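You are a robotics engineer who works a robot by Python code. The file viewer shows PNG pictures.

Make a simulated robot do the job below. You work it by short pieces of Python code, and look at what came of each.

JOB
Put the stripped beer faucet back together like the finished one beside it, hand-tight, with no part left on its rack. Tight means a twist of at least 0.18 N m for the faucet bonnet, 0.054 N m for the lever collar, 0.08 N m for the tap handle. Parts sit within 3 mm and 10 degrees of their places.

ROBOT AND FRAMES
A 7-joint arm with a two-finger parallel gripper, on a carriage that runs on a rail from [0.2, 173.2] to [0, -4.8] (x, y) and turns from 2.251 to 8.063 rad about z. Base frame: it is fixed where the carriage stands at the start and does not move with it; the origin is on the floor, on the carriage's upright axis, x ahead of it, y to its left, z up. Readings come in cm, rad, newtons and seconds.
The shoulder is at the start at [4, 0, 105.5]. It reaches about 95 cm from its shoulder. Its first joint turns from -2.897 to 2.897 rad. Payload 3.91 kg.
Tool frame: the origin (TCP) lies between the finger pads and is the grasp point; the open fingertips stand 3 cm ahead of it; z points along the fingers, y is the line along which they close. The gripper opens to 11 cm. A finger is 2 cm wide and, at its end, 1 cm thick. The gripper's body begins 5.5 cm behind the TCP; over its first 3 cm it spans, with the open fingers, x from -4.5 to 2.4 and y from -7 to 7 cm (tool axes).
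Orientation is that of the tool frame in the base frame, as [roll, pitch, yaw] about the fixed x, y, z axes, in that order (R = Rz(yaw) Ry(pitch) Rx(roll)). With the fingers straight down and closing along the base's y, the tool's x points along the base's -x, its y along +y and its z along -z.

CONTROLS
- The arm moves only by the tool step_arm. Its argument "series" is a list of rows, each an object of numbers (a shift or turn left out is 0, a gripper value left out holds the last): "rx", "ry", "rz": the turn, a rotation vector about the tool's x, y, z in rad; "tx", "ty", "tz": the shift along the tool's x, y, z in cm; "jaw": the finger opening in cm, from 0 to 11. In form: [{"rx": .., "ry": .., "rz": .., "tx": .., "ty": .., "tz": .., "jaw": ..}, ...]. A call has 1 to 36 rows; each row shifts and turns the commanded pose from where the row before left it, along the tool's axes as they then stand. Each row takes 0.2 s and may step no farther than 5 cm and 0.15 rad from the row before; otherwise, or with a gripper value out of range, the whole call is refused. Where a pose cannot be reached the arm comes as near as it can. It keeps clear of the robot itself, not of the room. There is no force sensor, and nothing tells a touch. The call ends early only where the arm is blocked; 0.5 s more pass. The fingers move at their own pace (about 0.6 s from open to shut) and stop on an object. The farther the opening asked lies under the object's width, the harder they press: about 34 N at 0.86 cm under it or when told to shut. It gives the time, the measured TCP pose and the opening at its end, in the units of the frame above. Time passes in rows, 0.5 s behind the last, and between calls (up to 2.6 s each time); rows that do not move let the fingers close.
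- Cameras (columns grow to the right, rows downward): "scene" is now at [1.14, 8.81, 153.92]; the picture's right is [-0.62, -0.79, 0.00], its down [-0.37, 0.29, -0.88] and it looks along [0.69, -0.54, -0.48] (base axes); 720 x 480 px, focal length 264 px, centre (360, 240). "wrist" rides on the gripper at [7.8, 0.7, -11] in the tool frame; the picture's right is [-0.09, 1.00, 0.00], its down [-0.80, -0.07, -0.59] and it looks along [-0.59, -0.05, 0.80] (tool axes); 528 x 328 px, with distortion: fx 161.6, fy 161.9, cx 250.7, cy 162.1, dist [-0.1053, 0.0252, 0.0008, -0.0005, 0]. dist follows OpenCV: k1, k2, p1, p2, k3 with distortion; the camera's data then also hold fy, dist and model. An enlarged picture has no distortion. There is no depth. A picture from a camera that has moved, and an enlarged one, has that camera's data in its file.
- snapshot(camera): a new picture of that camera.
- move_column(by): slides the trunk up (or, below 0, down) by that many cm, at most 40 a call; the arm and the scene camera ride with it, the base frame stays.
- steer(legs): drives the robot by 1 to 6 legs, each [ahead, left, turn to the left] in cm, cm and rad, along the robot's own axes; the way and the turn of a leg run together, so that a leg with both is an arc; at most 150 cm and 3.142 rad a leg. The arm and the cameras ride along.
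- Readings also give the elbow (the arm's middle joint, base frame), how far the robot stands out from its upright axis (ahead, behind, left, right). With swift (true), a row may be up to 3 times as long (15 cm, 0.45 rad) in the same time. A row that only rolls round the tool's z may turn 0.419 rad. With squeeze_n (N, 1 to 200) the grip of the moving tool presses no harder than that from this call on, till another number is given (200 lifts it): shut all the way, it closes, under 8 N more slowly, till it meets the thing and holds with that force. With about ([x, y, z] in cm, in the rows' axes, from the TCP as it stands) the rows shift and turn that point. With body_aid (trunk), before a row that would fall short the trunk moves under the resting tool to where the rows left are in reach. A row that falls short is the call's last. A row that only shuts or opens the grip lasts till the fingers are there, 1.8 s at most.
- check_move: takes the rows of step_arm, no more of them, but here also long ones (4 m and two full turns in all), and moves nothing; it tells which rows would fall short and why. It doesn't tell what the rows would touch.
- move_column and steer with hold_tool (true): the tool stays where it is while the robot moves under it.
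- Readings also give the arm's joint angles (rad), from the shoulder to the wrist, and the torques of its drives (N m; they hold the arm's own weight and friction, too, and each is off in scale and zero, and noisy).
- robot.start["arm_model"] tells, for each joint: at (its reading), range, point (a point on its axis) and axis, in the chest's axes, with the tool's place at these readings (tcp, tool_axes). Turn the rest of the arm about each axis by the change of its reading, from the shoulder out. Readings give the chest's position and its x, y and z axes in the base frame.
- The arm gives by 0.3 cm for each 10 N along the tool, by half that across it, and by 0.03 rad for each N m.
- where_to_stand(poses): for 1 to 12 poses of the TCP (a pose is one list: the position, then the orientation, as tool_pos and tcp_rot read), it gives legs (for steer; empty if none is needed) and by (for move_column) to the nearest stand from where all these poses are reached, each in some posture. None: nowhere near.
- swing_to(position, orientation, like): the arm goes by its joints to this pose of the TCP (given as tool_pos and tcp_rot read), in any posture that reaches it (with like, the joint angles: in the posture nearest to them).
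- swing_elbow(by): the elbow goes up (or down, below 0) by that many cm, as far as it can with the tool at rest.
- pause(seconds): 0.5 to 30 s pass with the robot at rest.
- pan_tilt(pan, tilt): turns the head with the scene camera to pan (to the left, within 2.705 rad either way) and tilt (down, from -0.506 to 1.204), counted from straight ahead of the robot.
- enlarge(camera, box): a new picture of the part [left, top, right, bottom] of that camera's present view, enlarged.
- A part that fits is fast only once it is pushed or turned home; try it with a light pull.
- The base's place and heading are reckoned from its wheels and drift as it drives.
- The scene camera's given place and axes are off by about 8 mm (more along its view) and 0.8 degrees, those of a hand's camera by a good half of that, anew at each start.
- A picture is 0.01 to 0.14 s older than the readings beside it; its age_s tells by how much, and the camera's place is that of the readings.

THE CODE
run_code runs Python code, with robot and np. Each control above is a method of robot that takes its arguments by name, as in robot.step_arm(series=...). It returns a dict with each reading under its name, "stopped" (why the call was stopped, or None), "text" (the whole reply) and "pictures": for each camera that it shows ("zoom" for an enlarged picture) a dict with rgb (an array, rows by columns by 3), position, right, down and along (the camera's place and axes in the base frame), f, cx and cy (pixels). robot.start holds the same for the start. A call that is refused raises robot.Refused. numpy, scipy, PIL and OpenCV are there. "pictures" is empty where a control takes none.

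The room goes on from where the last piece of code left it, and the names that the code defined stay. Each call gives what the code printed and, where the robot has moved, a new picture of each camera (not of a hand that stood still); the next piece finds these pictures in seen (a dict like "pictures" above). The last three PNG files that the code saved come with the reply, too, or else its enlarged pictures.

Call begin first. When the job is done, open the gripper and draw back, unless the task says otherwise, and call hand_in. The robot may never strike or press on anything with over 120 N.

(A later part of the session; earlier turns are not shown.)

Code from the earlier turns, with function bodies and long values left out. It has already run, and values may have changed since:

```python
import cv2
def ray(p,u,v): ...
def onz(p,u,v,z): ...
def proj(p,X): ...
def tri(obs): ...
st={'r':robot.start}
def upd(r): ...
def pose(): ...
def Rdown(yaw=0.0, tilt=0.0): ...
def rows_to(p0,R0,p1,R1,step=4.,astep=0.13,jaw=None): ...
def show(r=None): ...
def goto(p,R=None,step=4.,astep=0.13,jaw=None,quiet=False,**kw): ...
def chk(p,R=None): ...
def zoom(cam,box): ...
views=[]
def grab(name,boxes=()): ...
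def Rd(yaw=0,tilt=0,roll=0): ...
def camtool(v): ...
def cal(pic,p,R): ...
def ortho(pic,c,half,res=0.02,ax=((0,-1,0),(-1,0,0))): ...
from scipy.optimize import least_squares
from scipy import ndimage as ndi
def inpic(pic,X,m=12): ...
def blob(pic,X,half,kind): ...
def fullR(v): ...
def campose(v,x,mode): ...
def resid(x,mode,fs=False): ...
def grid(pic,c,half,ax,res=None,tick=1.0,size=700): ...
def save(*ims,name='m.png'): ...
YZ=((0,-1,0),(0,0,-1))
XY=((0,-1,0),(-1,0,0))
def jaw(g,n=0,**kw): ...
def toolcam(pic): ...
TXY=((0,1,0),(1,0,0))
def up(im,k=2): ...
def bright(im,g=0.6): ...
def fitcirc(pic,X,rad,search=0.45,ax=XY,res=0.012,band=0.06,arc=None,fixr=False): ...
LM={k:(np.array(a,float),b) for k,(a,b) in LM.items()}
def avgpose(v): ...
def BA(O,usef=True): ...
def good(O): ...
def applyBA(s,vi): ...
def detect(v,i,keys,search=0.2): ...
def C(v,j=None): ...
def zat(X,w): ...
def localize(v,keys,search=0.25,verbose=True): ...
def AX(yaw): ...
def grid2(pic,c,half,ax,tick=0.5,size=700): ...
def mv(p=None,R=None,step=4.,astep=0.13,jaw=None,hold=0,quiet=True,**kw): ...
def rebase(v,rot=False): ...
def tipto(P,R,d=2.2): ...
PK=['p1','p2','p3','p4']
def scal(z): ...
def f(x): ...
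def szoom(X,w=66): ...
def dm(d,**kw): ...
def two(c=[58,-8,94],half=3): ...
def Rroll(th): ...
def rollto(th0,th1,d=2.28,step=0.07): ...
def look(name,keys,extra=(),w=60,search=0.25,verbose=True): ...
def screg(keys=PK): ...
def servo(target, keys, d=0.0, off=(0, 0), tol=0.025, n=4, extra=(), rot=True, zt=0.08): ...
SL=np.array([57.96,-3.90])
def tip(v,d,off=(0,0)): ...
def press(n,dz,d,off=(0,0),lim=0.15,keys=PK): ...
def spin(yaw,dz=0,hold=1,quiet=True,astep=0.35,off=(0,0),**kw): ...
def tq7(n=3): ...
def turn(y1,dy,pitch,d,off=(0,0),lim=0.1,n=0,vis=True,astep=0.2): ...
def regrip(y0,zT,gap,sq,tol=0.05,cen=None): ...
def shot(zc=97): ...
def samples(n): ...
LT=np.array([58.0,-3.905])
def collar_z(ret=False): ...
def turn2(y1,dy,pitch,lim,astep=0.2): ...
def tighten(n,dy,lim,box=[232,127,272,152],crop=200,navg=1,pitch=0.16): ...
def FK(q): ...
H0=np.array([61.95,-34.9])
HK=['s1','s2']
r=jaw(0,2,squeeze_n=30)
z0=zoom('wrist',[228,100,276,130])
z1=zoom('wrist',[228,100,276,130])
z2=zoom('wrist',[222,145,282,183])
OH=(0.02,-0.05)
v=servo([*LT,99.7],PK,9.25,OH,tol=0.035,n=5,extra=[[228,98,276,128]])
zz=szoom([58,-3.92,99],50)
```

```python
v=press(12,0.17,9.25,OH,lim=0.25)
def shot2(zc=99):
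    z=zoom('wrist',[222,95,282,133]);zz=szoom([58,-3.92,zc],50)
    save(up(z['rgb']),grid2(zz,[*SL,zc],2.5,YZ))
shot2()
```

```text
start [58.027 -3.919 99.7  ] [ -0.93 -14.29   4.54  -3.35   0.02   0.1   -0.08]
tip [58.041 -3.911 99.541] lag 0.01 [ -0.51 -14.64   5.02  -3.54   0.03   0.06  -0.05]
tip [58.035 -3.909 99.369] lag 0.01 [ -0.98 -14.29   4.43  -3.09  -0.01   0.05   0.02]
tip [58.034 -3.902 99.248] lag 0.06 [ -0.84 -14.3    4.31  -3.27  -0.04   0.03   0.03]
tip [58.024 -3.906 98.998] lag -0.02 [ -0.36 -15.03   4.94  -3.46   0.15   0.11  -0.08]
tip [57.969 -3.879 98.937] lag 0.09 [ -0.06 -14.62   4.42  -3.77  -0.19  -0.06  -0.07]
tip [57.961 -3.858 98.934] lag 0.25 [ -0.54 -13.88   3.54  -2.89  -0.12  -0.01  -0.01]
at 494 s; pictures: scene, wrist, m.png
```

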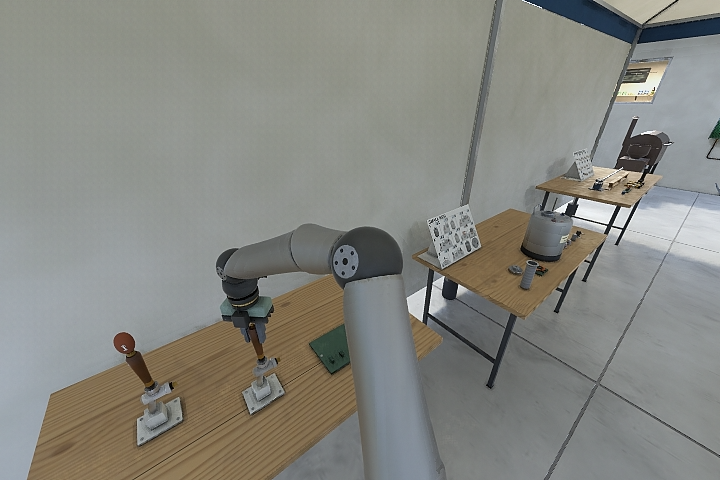

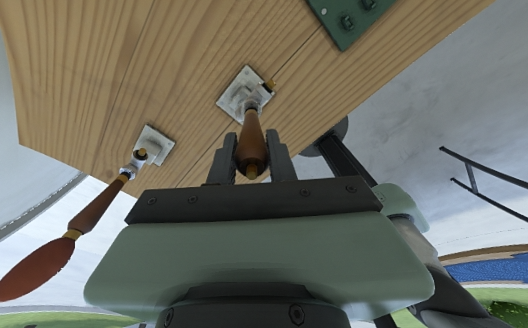

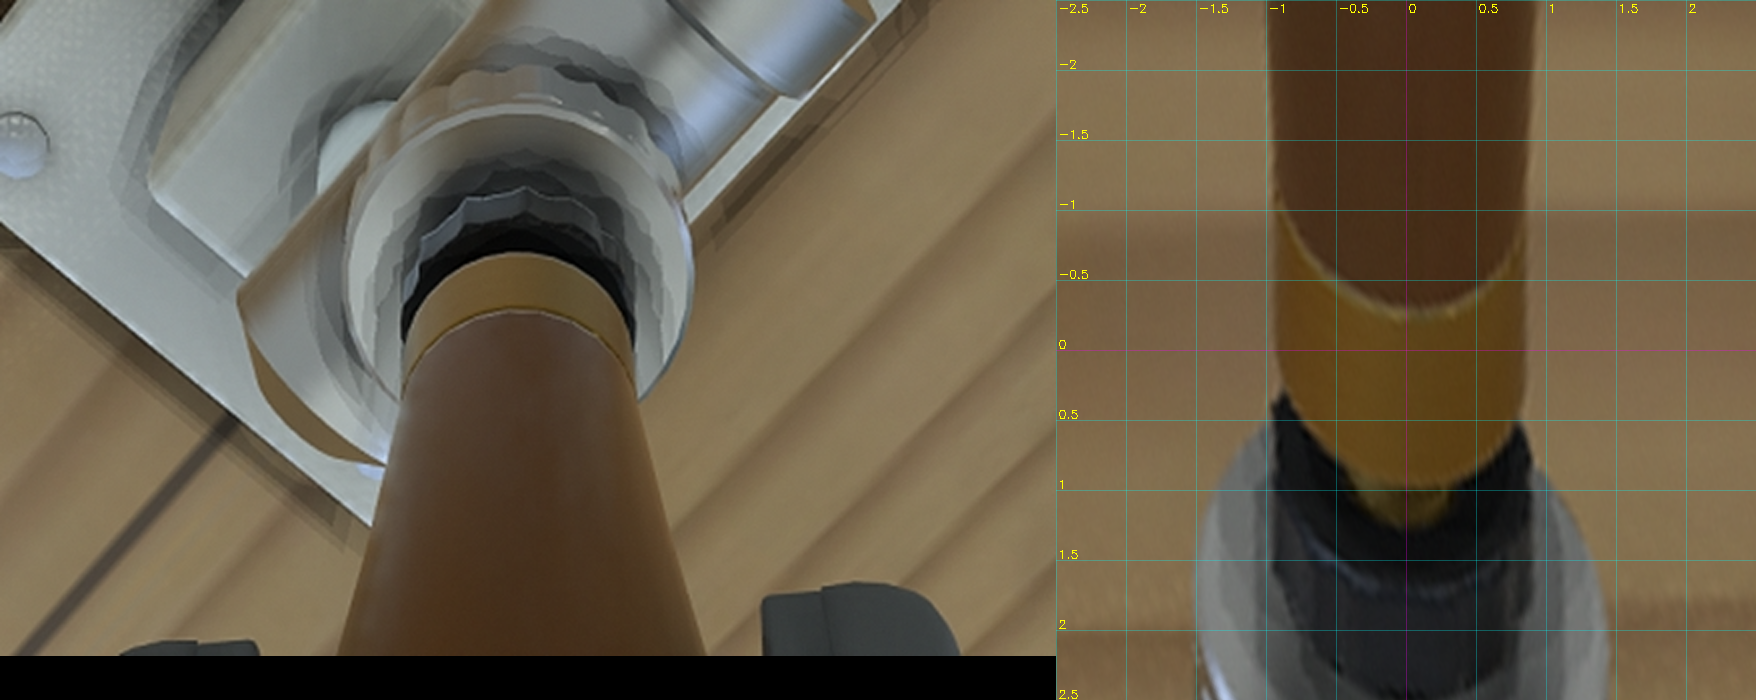

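```python
dm([0,0,-0.08])
turn(-2.2,0.92,0.16,9.25,(0.01,-0.03),lim=0.14,astep=0.25)
for d in (0.25,0.2,0.15,0.1):
    dm([0,0,d],step=0.1,hold=1)
    v=look('s',PK,w=50,verbose=False);print(tip(v,9.25,OH),'lag %.2f'%(v['pf'][2]-st['cmd'][0][2]),np.array(st['r']['joint torques']))
shot2()
```

```text
yaw 1.48 P [58.   -3.88 98.94] lag 0.16 tq7 0.055 gap 2.78 [  0.47 -12.2    0.74  -2.02  -0.19   0.27]
yaw 0.56 P [58.08 -3.89 98.78] lag 0.03 tq7 0.005 gap 2.78 [ -0.6  -12.48   0.8   -2.85  -0.03   0.03]
yaw -0.36 P [58.07 -3.93 98.81] lag 0.08 tq7 0.045 gap 2.78 [ -1.03 -12.73   0.05  -2.09   0.14   0.23]
yaw -1.28 P [58.03 -3.94 98.83] lag 0.12 tq7 0.005 gap 2.78 [ -0.98 -12.79   0.64  -2.65   0.58  -0.04]
yaw -2.20 P [58.   -3.91 98.8 ] lag 0.11 tq7 0.005 gap 2.78 [ -1.46 -12.18  -0.93  -3.1    0.38  -0.28]
[57.997 -3.898 98.765] lag -0.17 [ -1.67 -14.07  -0.73  -3.98   0.44  -0.13   0.05]
[57.995 -3.898 98.767] lag -0.37 [ -1.66 -15.99  -0.56  -4.81   0.59  -0.1   -0.03]
[57.994 -3.901 98.802] lag -0.48 [ -1.48 -17.39  -0.4   -5.2    0.59  -0.17   0.03]
[57.995 -3.917 98.763] lag -0.62 [ -1.53 -19.34  -0.61  -5.97   0.54  -0.12  -0.02]
at 504 s; pictures: scene, wrist, m.png
```

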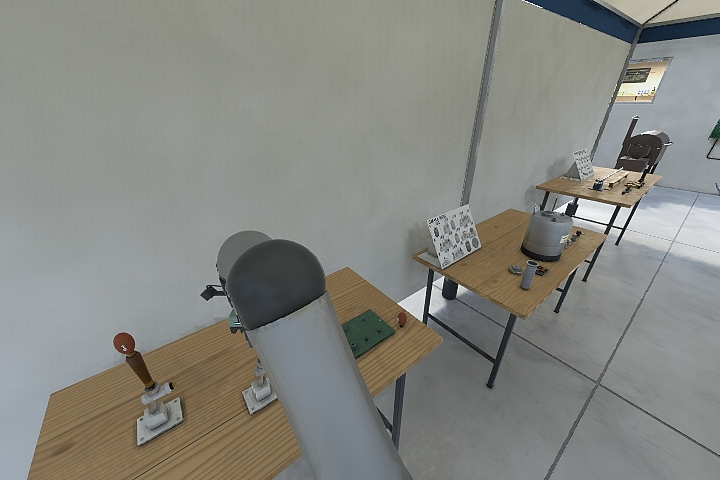

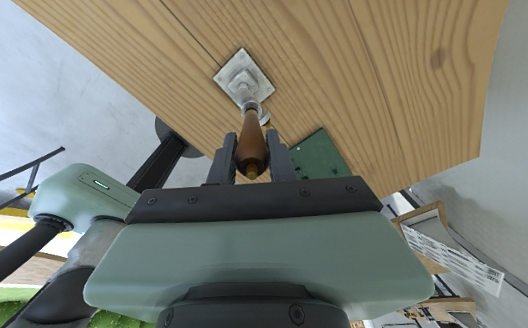

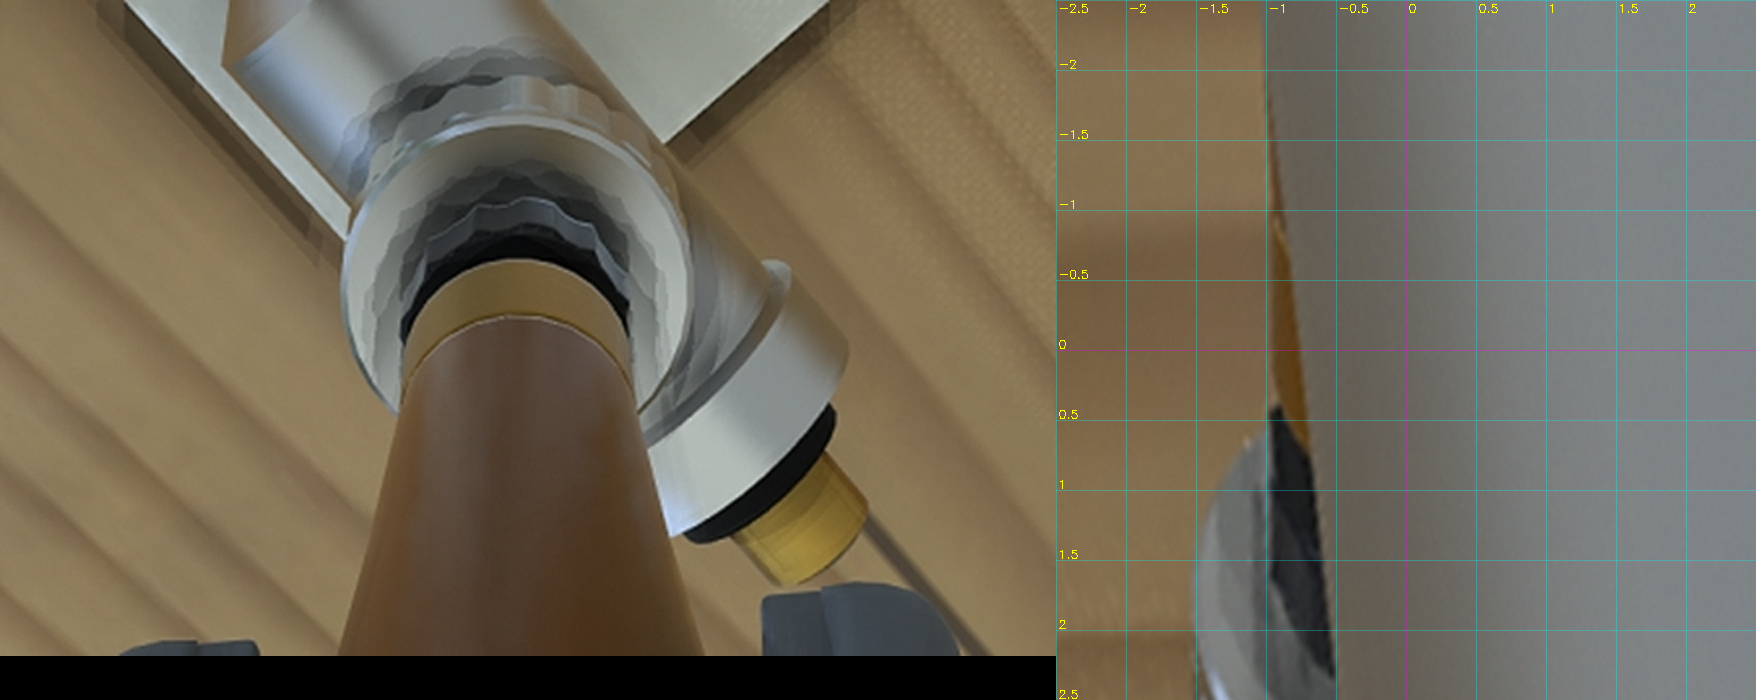

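```python
dm([0,0,-0.45],step=0.15)
zT=108.02;ims=[]
def hstroke(zT,dy,lim,sq=12):
    jaw(4.2,0); spin(2.4,astep=0.4)
    ims.append(ortho(szoom([58,-3.92,98.5],50),[*SL,98.3],1.5,0.01,YZ)[0])
    v=servo([*LT,zT],PK,0,tol=0.05,n=3,zt=0.1)
    print('grip',jaw(0,1,squeeze_n=sq)['finger_gap'])
    return turn2(-2.2,dy,0.16,lim,astep=0.25)
for k in range(4):
    if hstroke(zT,0.5,0.11): break
    zT-=0.115
save(*[bright(i) for i in ims])
```

```text
err [-0.014  0.006  0.086] tilt [-0.001  0.   ]
grip 2.8
tq [-0.04, -0.0, 0.04, 0.03, 0.05, 0.05, 0.03, 0.03, 0.03, 0.05] gap [2.8, 2.79, 2.79, 2.79, 2.79, 2.79, 2.79, 2.77, 2.77, 2.77]
err [0.046 0.041 0.15 ] tilt [-0.001 -0.   ]
err [-0.047 -0.032 -0.027] tilt [-0.001 -0.002]
grip 2.75
tq [0.04, -0.0, -0.07, 0.01, 0.04, 0.07, 0.02, 0.03, 0.06, 0.03] gap [2.75, 2.75, 2.75, 2.75, 2.75, 2.75, 2.75, 2.75, 2.75, 2.75]
err [-0.023 -0.026  0.099] tilt [-0.002 -0.004]
grip 2.78
tq [0.05, 0.05, 0.03, 0.03, 0.05, 0.02, -0.0, -0.0, 0.06, -0.05] gap [2.78, 2.78, 2.78, 2.78, 2.78, 2.79, 2.78, 2.79, 2.78, 2.72]
err [-0.027 -0.035  0.141] tilt [ 0.001 -0.001]
err [-0.008  0.002  0.008] tilt [ 0.001 -0.001]
grip 2.81
tq [-0.01, 0.04, 0.07, -0.0, 0.06, 0.03, 0.05, -0.0, 0.02, -0.04] gap [2.81, 2.81, 2.81, 2.81, 2.77, 2.8, 2.79, 2.8, 2.8, 2.8]
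at 556 s; pictures: scene, wrist, m.png
```

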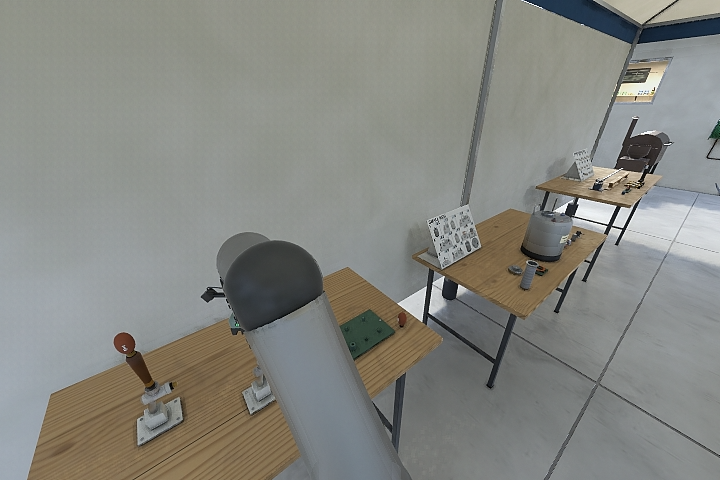

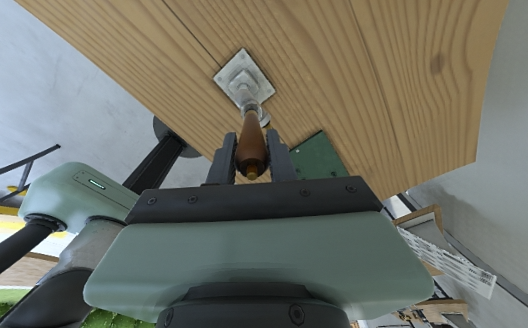

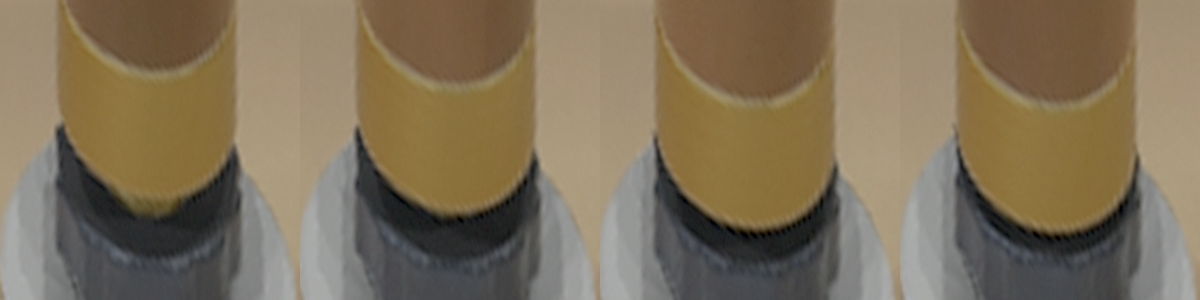

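```python
ims=[]
for k in range(3):
    if hstroke(zT,0.25,0.115,sq=15): break
    zT-=0.115
print(samples(3))
ims.append(ortho(szoom([58,-3.92,98.5],50),[*SL,98.3],1.5,0.01,YZ)[0])
save(*[bright(i) for i in ims],zoom('wrist',[232,100,272,125])['rgb'])
```

```text
err [0.034 0.017 0.076] tilt [-0.002 -0.003]
grip 2.79
tq [0.07, 0.03, 0.04, 0.05, 0.04, 0.02, 0.12, 0.14] gap [2.79, 2.79, 2.79, 2.79, 2.79, 2.79, 2.79, 2.79] stop at 0.3999999999999999
[0.11, 0.12, 0.1]
at 567 s; pictures: scene, wrist, m.png
```

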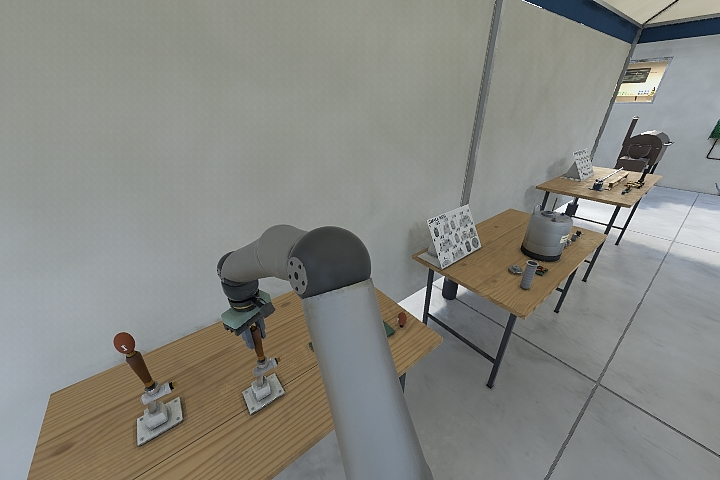

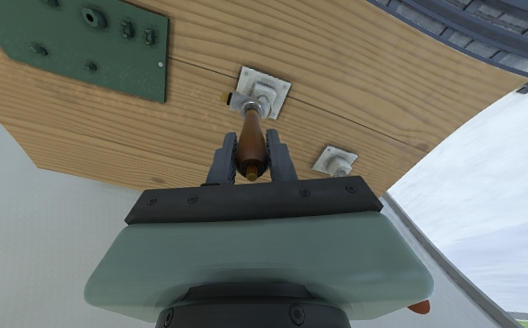

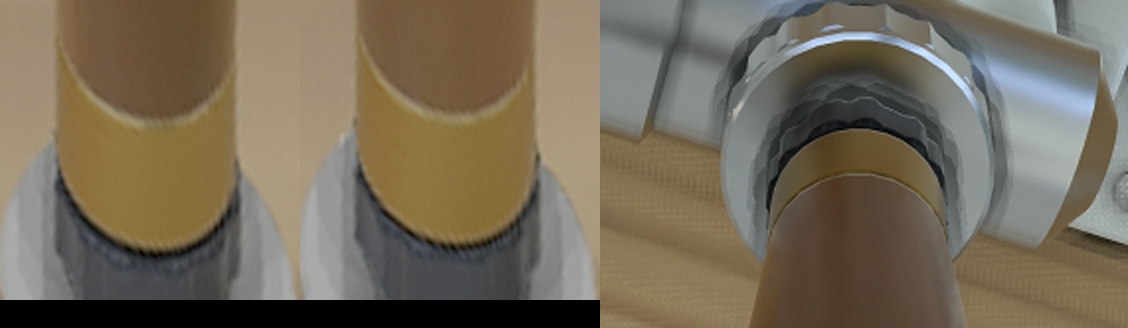

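```python
for i in range(4):
    r=spin(st['yaw']-0.1,astep=0.05,hold=0); t=[round(r['joint torques'][6]+0.035,2)]+samples(2)
    print('%.2f'%st['yaw'],t,r['finger_gap'],np.array(r['joint torques'])[:6])
    if np.mean(t)>0.165: break
```

```text
0.30 [0.06, 0.1, 0.1] 2.78 [ -1.36 -14.72   1.82  -3.98   0.48   0.06]
0.20 [0.09, 0.1, 0.12] 2.76 [ -1.07 -15.19   1.52  -3.46   0.21   0.16]
0.10 [0.17, 0.21, 0.17] 2.76 [ -1.03 -15.58   0.84  -3.86   0.3    0.13]
at 571 s; pictures: scene, wrist
```

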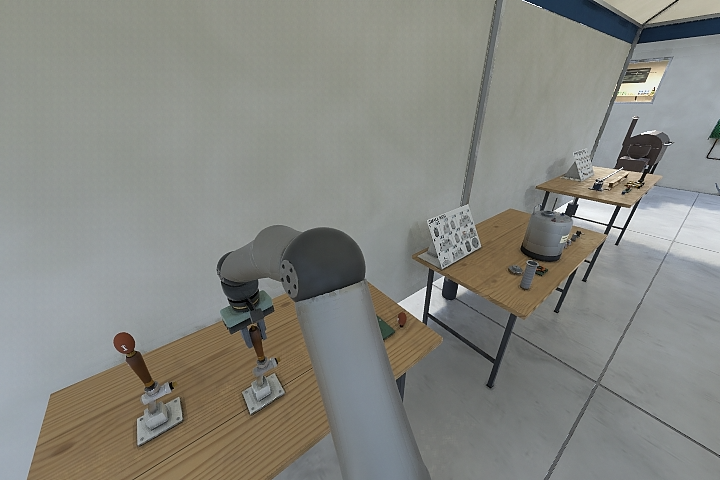

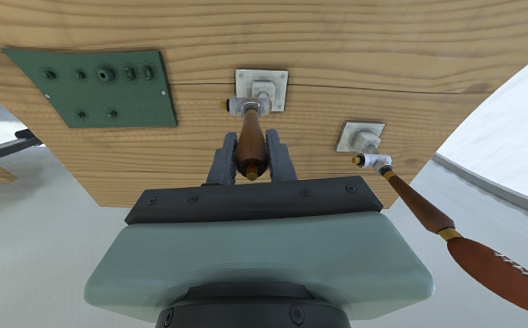

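```python
jaw(4.6,1)
dm([0,0,7.5],step=1.5)
spin(0)
v=look('z',PK,[zat([58,-3.92,110],50)],w=50);rebase(v,True)
print(fitcirc(C(v,0),[58,-3.9,110.03],0.325,search=0.3)[0],fitcirc(C(v,0),[58,-3.9,109.05],1.0,search=0.3)[0])
mv([54,-20,116],Rd(0),step=3)
mv([50.2,-44,104],Rd(-0.8),step=3,jaw=5)
mv([50.2,-50.5,98],Rd(-1.4),step=2,hold=3,quiet=False)
vb1=look('fb1',['s1','s2'],[zat([50.2,-51,87.5],90)],w=50)
mv([50.5,-44,94],Rd(-1.4,0.6),step=2,hold=2,quiet=False)
vb2=look('fb2',['s1'],[zat([50.2,-51,87.5],100)],w=50)
save(up(vb1['z'][0]['rgb']),name='m.png');save(up(vb2['z'][0]['rgb']),name='m2.png')
```

```text
z vis [ 58.111  -3.856 114.927] vis-cmd [-0.04   0.076 -0.529] [-0.004 -0.005  0.004] vis-read [-0.03   0.062  0.019]
(array([ 58.155,  -3.915, 110.03 ]), np.float64(0.32694718534335343), 0.6527777777777778) (array([ 58.113,  -3.906, 109.05 ]), np.float64(1.0055692064692416), 1.0)
cmd [ 50.2 -50.5  98. ] meas-cmd [-0.21 -0.03  0.12] [-0.     0.009 -0.004] gap 5.04 q7 0.565 tq [ -0.72 -20.66  -1.32  -3.7    0.01   0.06  -0.08]
fb1 vis [ 49.927 -50.493  98.161] vis-cmd [-0.273  0.007  0.161] [-0.001  0.008 -0.003] vis-read [ 0.019  0.038 -0.001]
cmd [ 50.5 -44.   94. ] meas-cmd [-0.43 -0.11  0.  ] [ 0.001  0.003 -0.005] gap 5.04 q7 1.082 tq [ -0.48 -16.67  -5.89  -2.58  -0.14  -0.05  -0.06]
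fb2 vis [ 50.073 -44.084  94.053] vis-cmd [-0.427 -0.084  0.053] [ 0.002  0.003 -0.003] vis-read [0.069 0.016 0.018]
at 581 s; pictures: scene, wrist, m.png, m2.png
```

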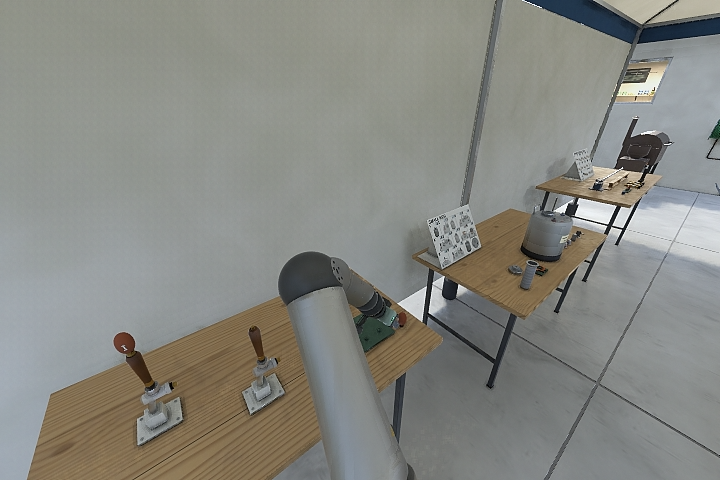

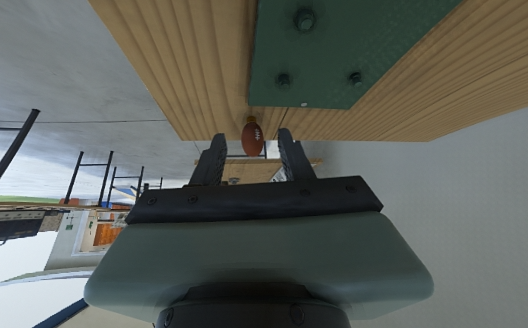

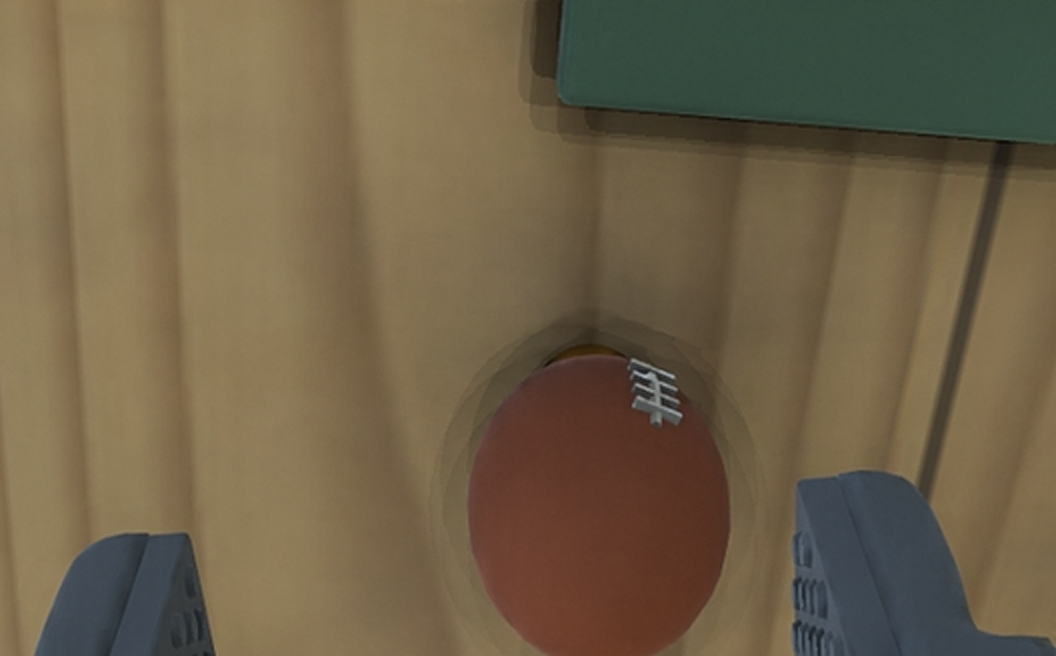

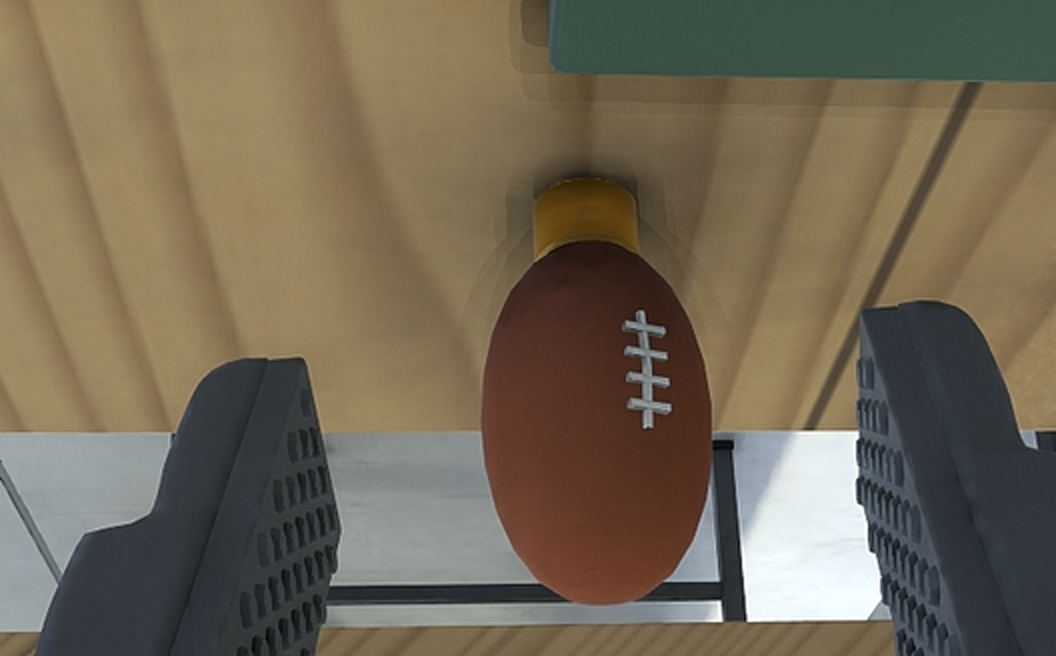

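```python
def fbmask(rgb):
    f=cv2.GaussianBlur(rgb,(0,0),0.8).astype(float); m=(f[...,0]/(f[...,1]+1)>1.42)&(f[...,0]>25)
    m=ndi.binary_closing(m,iterations=2); l,n=ndi.label(m); m=l==(np.argmax(ndi.sum(m,l,range(1,n+1)))+1)
    return ndi.binary_fill_holes(m)
def fbedge(p):
    m=fbmask(p['rgb']); c=max(cv2.findContours(m.astype(np.uint8),cv2.RETR_EXTERNAL,cv2.CHAIN_APPROX_NONE)[0],key=len)[:,0]
    h,w=m.shape; c=c[(c[:,0]>4)&(c[:,0]<w-5)&(c[:,1]>4)&(c[:,1]<h-5)][::4]+0.5
    return np.array([ray(p,*uv)[1] for uv in c]),p['position']
def fbfit(ps,x0,fix=None):
    E=[fbedge(p) for p in ps]
    def f(x):
        s=np.array([x[3],x[3],x[4]]);out=[]
        for d,o in E:
            oo=(o-x[:3])/s;dd=d/s;dd/=np.linalg.norm(dd,axis=1)[:,None]
            out.append((np.linalg.norm(np.cross(dd,oo),axis=1)-1)*x[3])
        return np.concatenate(out+([(x[3:]-fix)*30] if fix is not None else []))
    s=least_squares(f,x0,loss='cauchy',f_scale=0.03);return s.x,np.median(np.abs(s.fun))
V={v['name']:v for v in views}
fx,e=fbfit([C(vb1,0),C(vb2,0),C(V['p'],4)],[50.5,-51,88,1.72,2.85]);print(fx,e)
L1,e1=tri([(C(vb1,0),657/2,411/2),(C(vb2,0),649/2,406/2)]);print(L1,e1)
print('lace dir',np.arctan2(*(L1-fx[:3])[[1,0]]),np.linalg.norm((L1-fx[:3])[:2]))
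# finished one
pl=C(V['l'],0);fx2,e=fbfit([pl],[68,21,112.8,1.72,2.85],fix=fx[3:]);print(fx2,e)
save(grid2(C(vb2,0),fx[:3],4,((-1,0,0),(0,0,-1))),grid2(pl,fx2[:3],4,YZ));print(pl['position'])
```

```text
[ 51.326 -53.086  87.783   1.653   2.852] 0.012850874501433945
[ 51.847 -51.428  88.423] [0.006, 0.006]
lace dir 1.266505864716132 1.7379978108180822
[ 68.346  21.055 112.85    1.653   2.852] 0.010735547886513224
[ 41.232  21.665 119.916]
at 581 s; pictures: m.png
```

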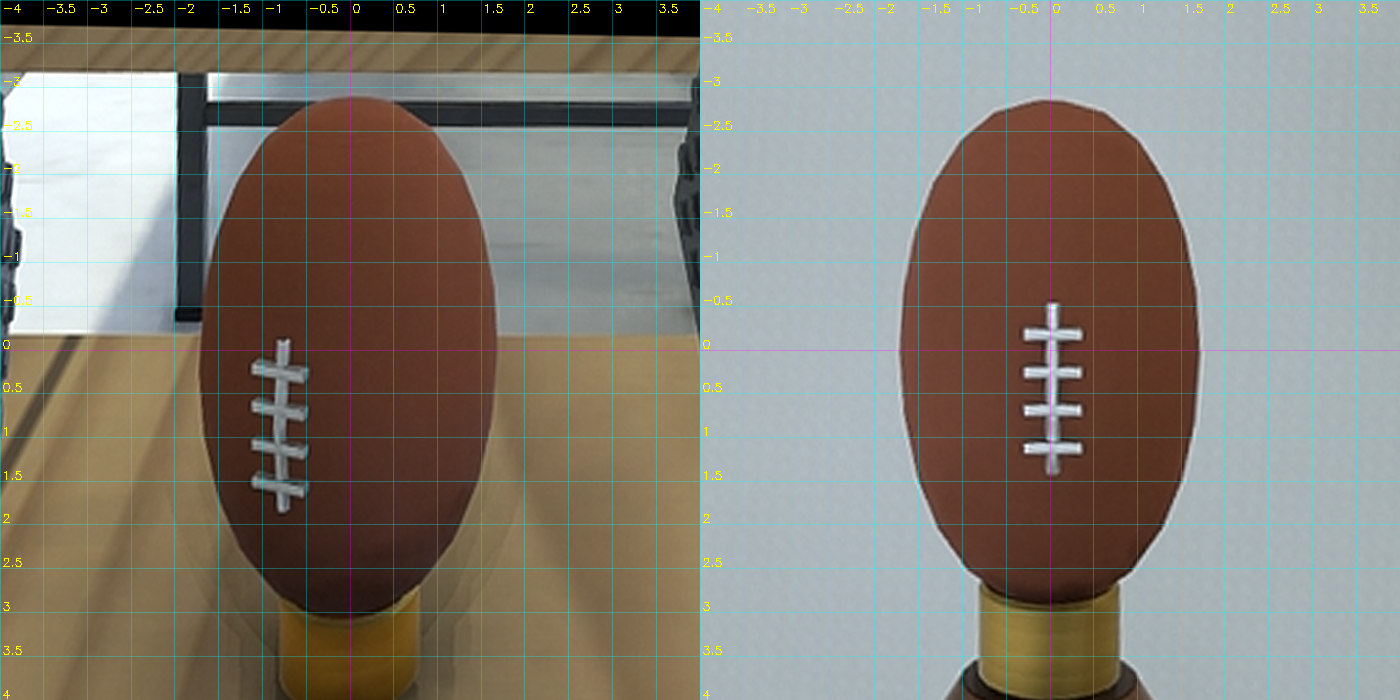

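```python
rebase(vb2,True)
RF=Rd(1.2665-np.pi)
mv([51,-46,100],Rd(-1.5,0.2),step=2)
mv([fx[0],fx[1],96],RF,step=2,hold=4,jaw=4.8,quiet=False)
v=look('fb3',['s1'],[zat(fx[:3],75)],w=50)
f3,e=fbfit([C(v,0),C(vb2,0)],fx,fix=fx[3:]);print(f3,e)
rebase(v,True)
mv([fx[0],fx[1],90.5],RF,step=1.2,hold=2)
v=servo([fx[0],fx[1],90],['s1'],0,tol=0.06,n=2)
dm([0,0,-1.4],step=0.5,hold=1)
v=servo([fx[0],fx[1],88.6],['s1'],0,tol=0.05,n=3,extra=[[207,112,297,180]])
ft,e=fbfit([toolcam(v['z'][0])],[0,0,0.8,*fx[3:]],fix=fx[3:]);print(ft,e)
save(grid2(toolcam(v['z'][0]),[0,0,0.8],3,TXY))
```

```text
cmd [ 51.326 -53.086  96.   ] meas-cmd [ 0.024  0.366 -0.15 ] [-0.006  0.002  0.002] gap 4.73 q7 0.983 tq [ -1.03 -21.77  -2.24  -3.74   0.03   0.05  -0.05]
fb3 vis [ 51.382 -52.792  95.914] vis-cmd [ 0.056  0.293 -0.086] [-0.006  0.001  0.002] vis-read [0.076 0.009 0.008]
[ 51.295 -53.022  87.863   1.654   2.852] 0.0168804025445172
err [-0.025  0.035 -0.442] tilt [-0.001  0.005]
err [-0.062  0.058 -0.043] tilt [-0.007 -0.004]
err [-0.037  0.053 -0.038] tilt [-0.006 -0.003]
err [ 0.016 -0.14  -0.027] tilt [ 0.006 -0.002]
err [-0.02   0.097 -0.09 ] tilt [-0.002  0.004]
[ 0.082 -0.087  0.956  1.653  2.852] 0.014652061731421598
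at 589 s; pictures: scene, wrist, m.png
```

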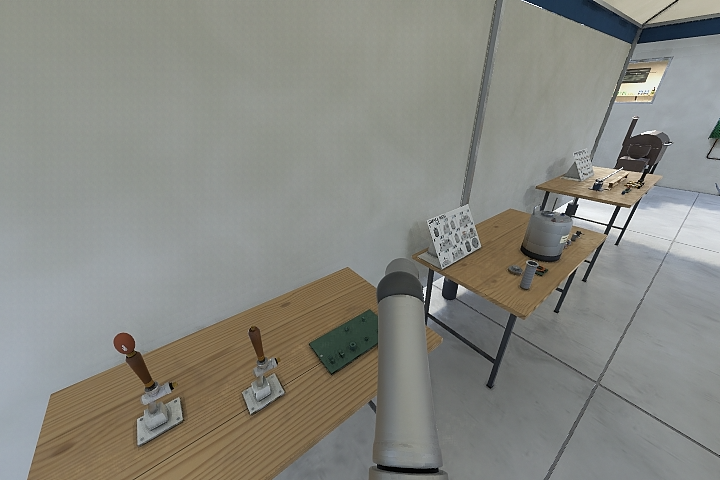

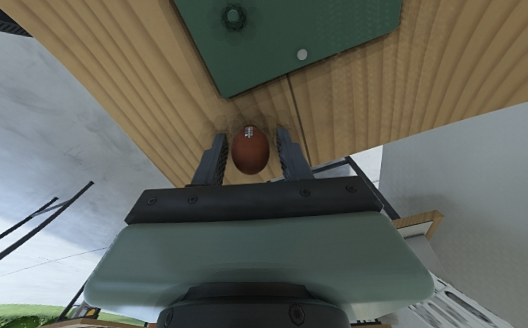

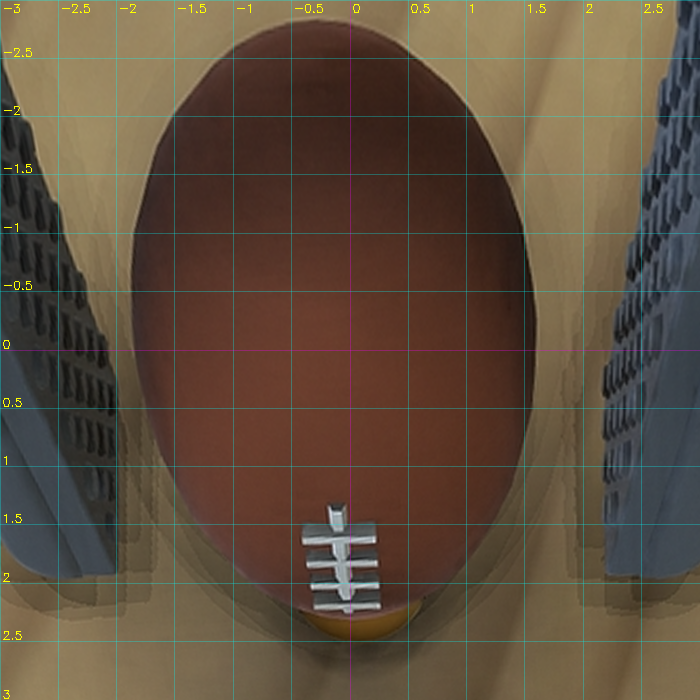

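```python
dm(st['cmd'][1]@np.array([0.07,-0.087,0]),jaw=3.9,hold=3)
z=zoom('wrist',[207,112,297,180]);print(fbfit([toolcam(z)],[0,0,0.8,*fx[3:]],fix=fx[3:]))
r=jaw(0,3,squeeze_n=6);print(r['finger_gap'])
r=jaw(0,2,squeeze_n=25);print(r['finger_gap'])
z0=zoom('wrist',[207,112,297,180])
dm([0,0,1],step=0.3);dm([0,0,4],step=1,hold=1)
z1=zoom('wrist',[207,112,297,180]);z2=zoom('wrist',[232,115,272,140])
ft,e=fbfit([toolcam(z1)],[0,0,0.8,*fx[3:]],fix=fx[3:]);print(ft,e)
save(grid2(toolcam(z0),[0,0,0.9],3,TXY,size=560),grid2(toolcam(z1),[0,0,0.9],3,TXY,size=560),bright(grid2(toolcam(z2),[0,0,4.5],1.5,TXY,size=560,tick=0.25)))
```

```text
(array([-0.018,  0.101,  0.967,  1.653,  2.852]), np.float64(0.017201365077438958))
3.25
3.18
[0.556 0.047 0.195 1.49  2.852] 0.022122822993552053
at 594 s; pictures: scene, wrist, m.png
```

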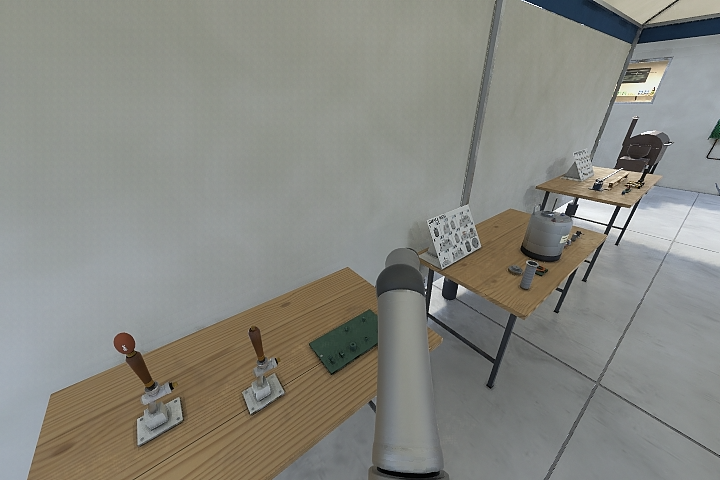

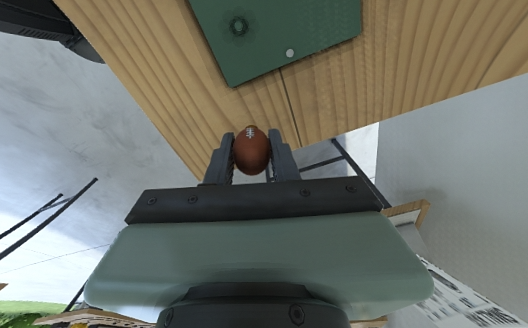

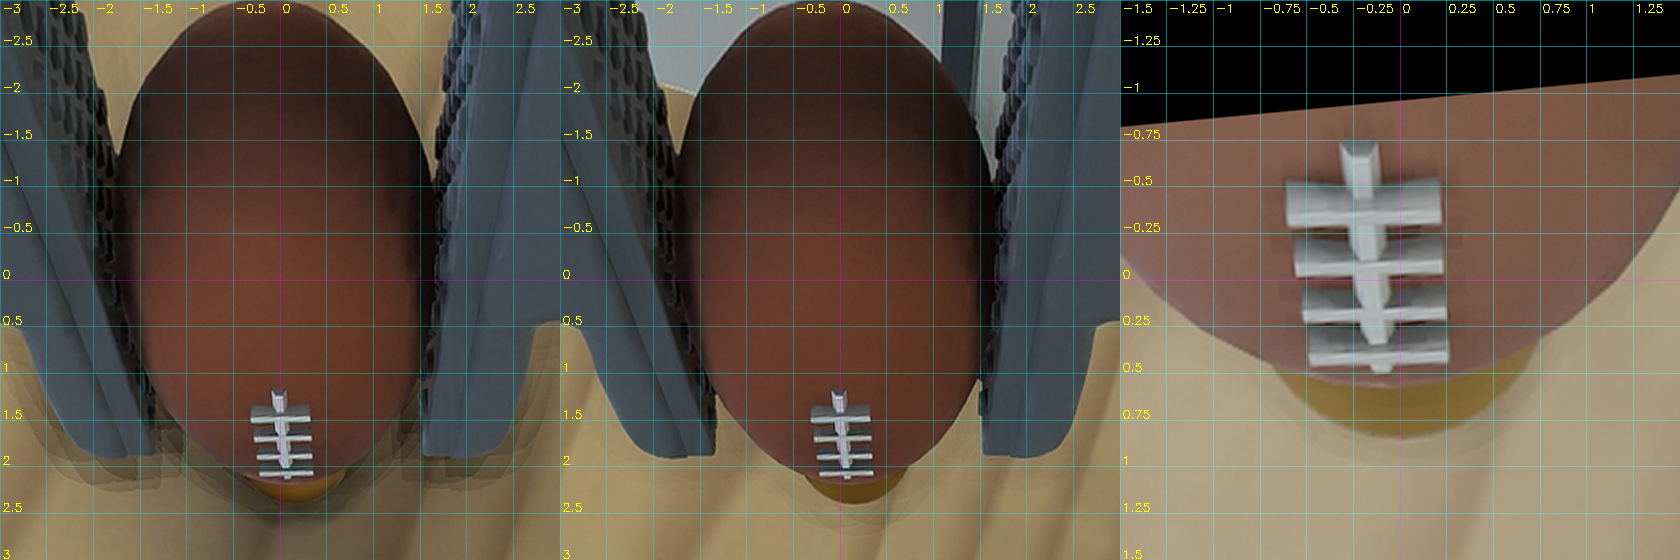

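```python
mv([51,-48,104],Rd(-1.5),step=3)
mv([54,-30,118],Rd(-0.6),step=3)
mv([58.05,-3.9,118],Rd(0),step=3,hold=1);st['yaw']=0.
v=look('s',PK,w=50);rebase(v,True);mv([58.05,-3.9,117],Rd(0),hold=1)
OF=(0.04,0.02);ST=np.array([58.05,-3.905])
v=servo([*ST,111.3],PK,4.52,OF,tol=0.04,n=4,extra=[[227,105,277,137]])
zz=szoom([58,-3.92,110.5],50)
save(bright(grid2(C(v,0),[*ST,109.05],2,XY,tick=0.25)),grid2(zz,[*ST,110.5],2.5,YZ))
```

```text
s vis [ 58.08   -4.048 118.28 ] vis-cmd [ 0.03  -0.148  0.28 ] [0.003 0.002 0.002] vis-read [0.038 0.024 0.001]
err [ 0.065 -0.042 -1.19 ] tilt [-0.003 -0.002]
err [-0.14   0.104 -0.016] tilt [-0.003 -0.003]
err [ 0.014 -0.005 -0.015] tilt [0.002 0.005]
at 602 s; pictures: scene, wrist, m.png
```

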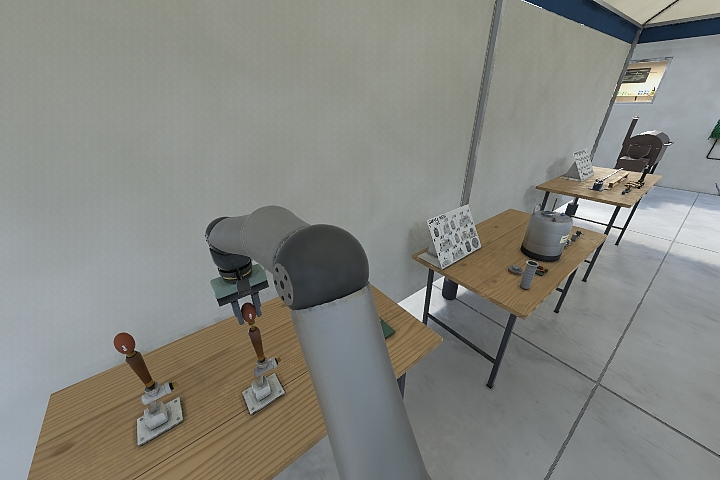

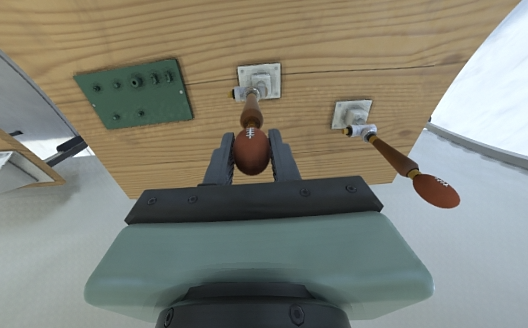

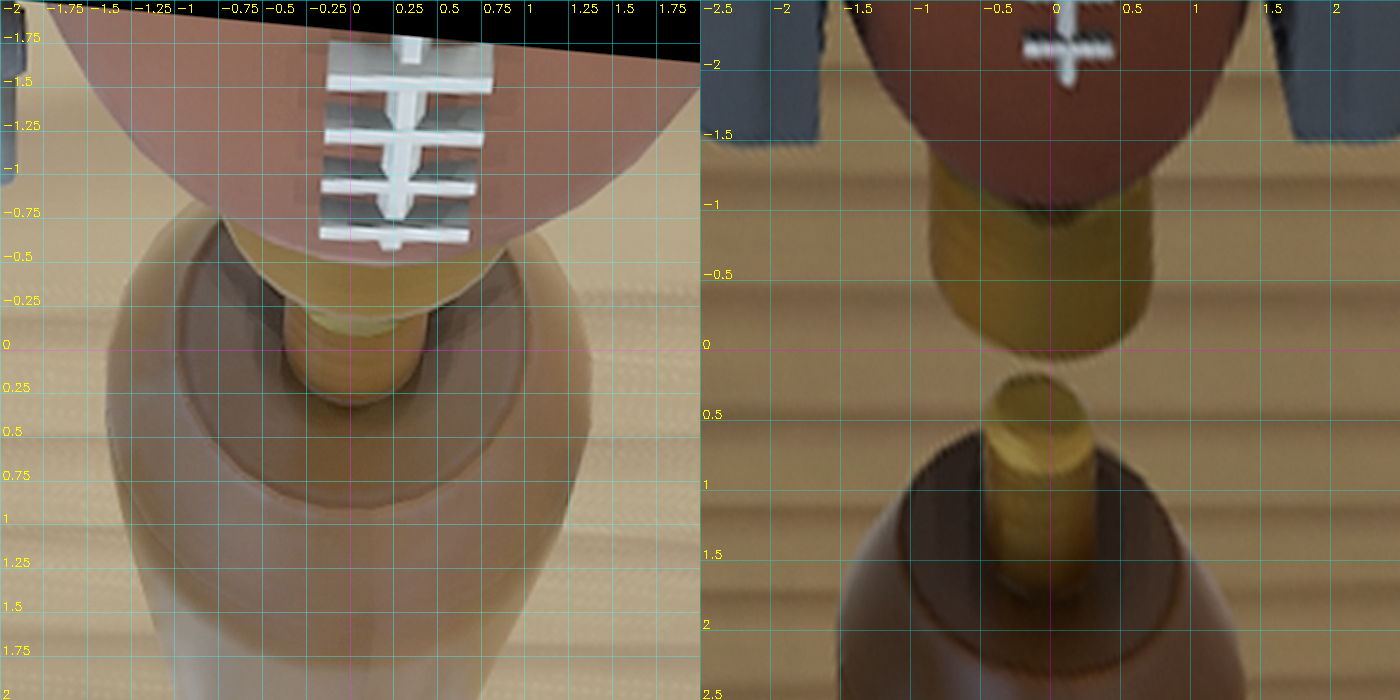

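```python
spin(np.pi/2,hold=2)
v=look('s',PK,[[227,105,277,137]],w=50);print(tip(v,4.52,OF))
im1=bright(grid2(C(v,0),[*ST,109.05],2,AX(np.pi/2),tick=0.25))
r1=fitcirc(C(v,0),[*ST,109.05],1.0,search=0.25,ax=AX(np.pi/2),arc=(-20,200))[0];print(r1)
o1=ray(C(v,0),*proj(C(v,0),r1[0])[0]);pa=C(v,0)
spin(0,hold=2)
v=look('s',PK,[[227,105,277,137]],w=50);print(tip(v,4.52,OF))
r2=fitcirc(C(v,0),[*ST,109.05],1.0,search=0.25,ax=AX(0),arc=(-20,200))[0];print(r2)
print(tri([(pa,*proj(pa,r1[0])[0]),(C(v,0),*proj(C(v,0),r2[0])[0])]))
save(im1,bright(grid2(C(v,0),[*ST,109.05],2,XY,tick=0.25)))
```

```text
s vis [ 58.039  -3.913 115.621] vis-cmd [ 0.076 -0.091 -0.173] [-0.001 -0.004 -0.004] vis-read [ 0.077 -0.091  0.011]
[ 58.05   -3.971 111.101]
(array([ 58.005,  -3.8  , 109.05 ]), np.float64(1.0105772951792962), 0.9666666666666667)
s vis [ 58.086  -3.886 115.704] vis-cmd [ 0.123 -0.064 -0.09 ] [-0.003 -0.004 -0.007] vis-read [ 0.064 -0.012  0.025]
[ 58.075  -3.893 111.183]
(array([ 58.145,  -3.885, 109.05 ]), np.float64(1.013382069128432), 1.0)
(array([ 58.014,  -3.889, 109.3  ]), [0.026, 0.026])
at 605 s; pictures: scene, wrist, m.png
```

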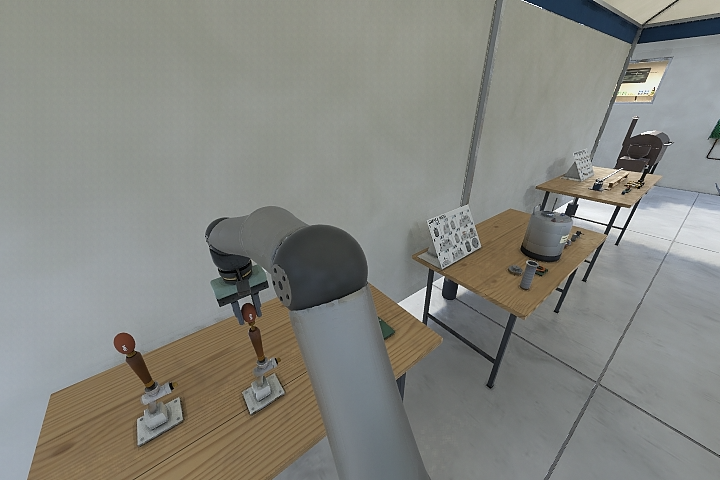

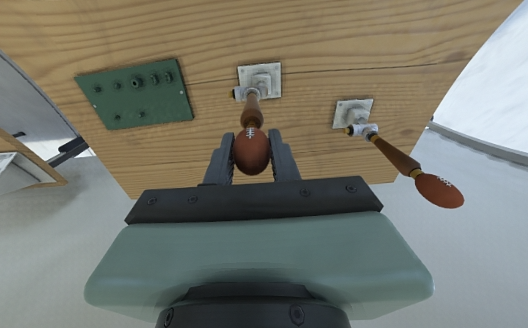

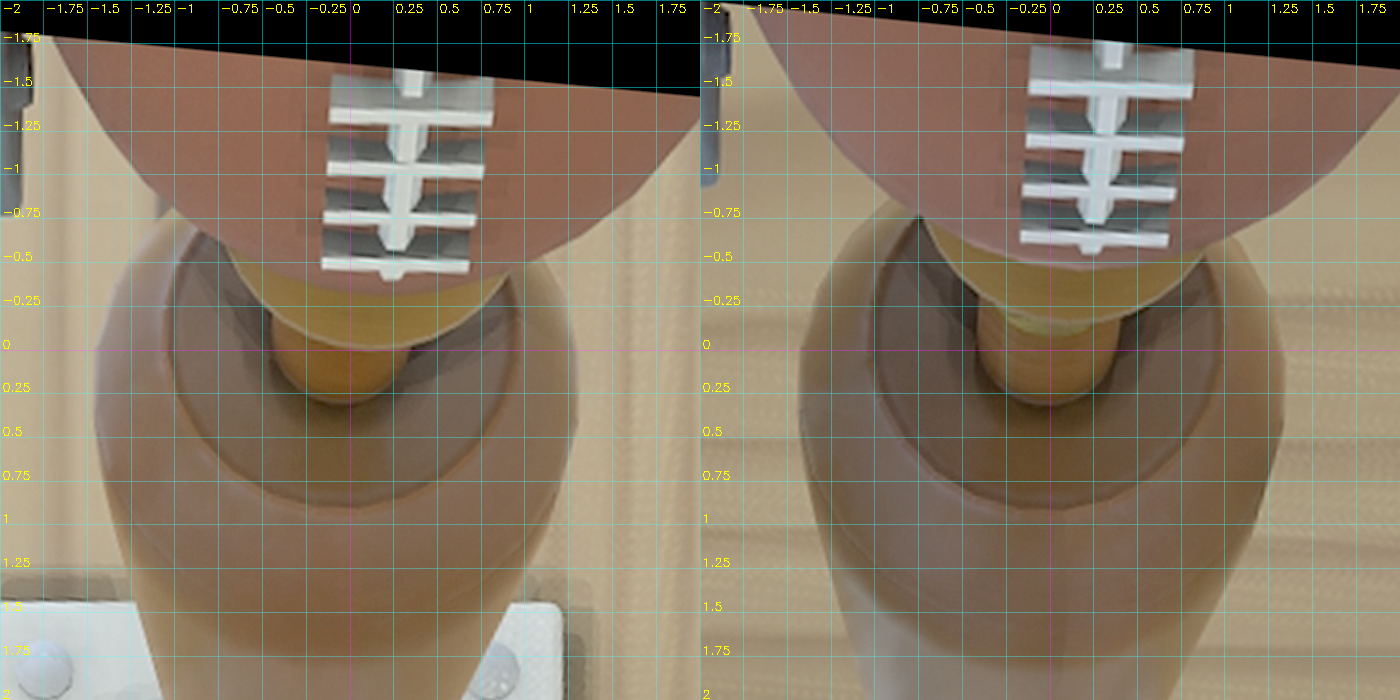

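```python
ST=np.array([58.01,-3.89])
v=servo([*ST,110.6],PK,4.52,OF,tol=0.035,n=4)
v=press(13,0.16,4.52,OF,lim=0.25)
def shot3():
    z=zoom('wrist',[217,108,287,152]);zz=szoom([58,-3.92,110.5],50)
    save(up(z['rgb']),grid2(zz,[*ST,110],2.5,YZ))
shot3()
```

```text
err [-0.066  0.003 -0.581] tilt [0.006 0.006]
err [0.019 0.047 0.017] tilt [ 0.    -0.001]
err [ 0.029 -0.076 -0.12 ] tilt [ 0.001 -0.001]
err [-0.031  0.046  0.098] tilt [ 0.001 -0.001]
start [ 58.04   -3.937 110.506] [ -0.64 -14.99   0.56  -3.91   0.17   0.04  -0.05]
tip [ 58.03   -3.991 110.447] lag 0.10 [ -0.8  -14.68   0.45  -3.83   0.07   0.07  -0.01]
tip [ 58.042  -3.972 110.211] lag 0.02 [ -0.84 -14.75   0.5   -3.75   0.04   0.06   0.01]
tip [ 58.067  -3.92  109.995] lag -0.03 [ -0.37 -15.26   0.63  -3.81   0.13   0.06  -0.05]
tip [ 58.137  -3.892 109.809] lag -0.06 [ -0.79 -14.64   0.13  -4.1   -0.26   0.04   0.01]
tip [ 58.131  -3.893 109.637] lag -0.07 [ -0.46 -14.57   0.01  -3.93  -0.03   0.1   -0.04]
tip [ 58.151  -3.888 109.531] lag -0.02 [ -0.83 -14.63   0.52  -3.98  -0.03   0.08   0.  ]
tip [ 58.005  -3.901 109.306] lag -0.08 [ -0.39 -15.25   0.53  -3.53   0.14   0.22  -0.03]
tip [ 58.068  -3.874 109.268] lag 0.04 [ -0.22 -14.83   0.17  -3.43  -0.22   0.19  -0.03]
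tip [ 58.057  -3.858 109.268] lag 0.20 [ -0.74 -12.81   0.24  -2.57  -0.15   0.15  -0.02]
tip [ 58.063  -3.877 109.292] lag 0.39 [ -0.71 -11.11  -0.27  -1.81  -0.07   0.09  -0.03]
at 614 s; pictures: scene, wrist, m.png
```

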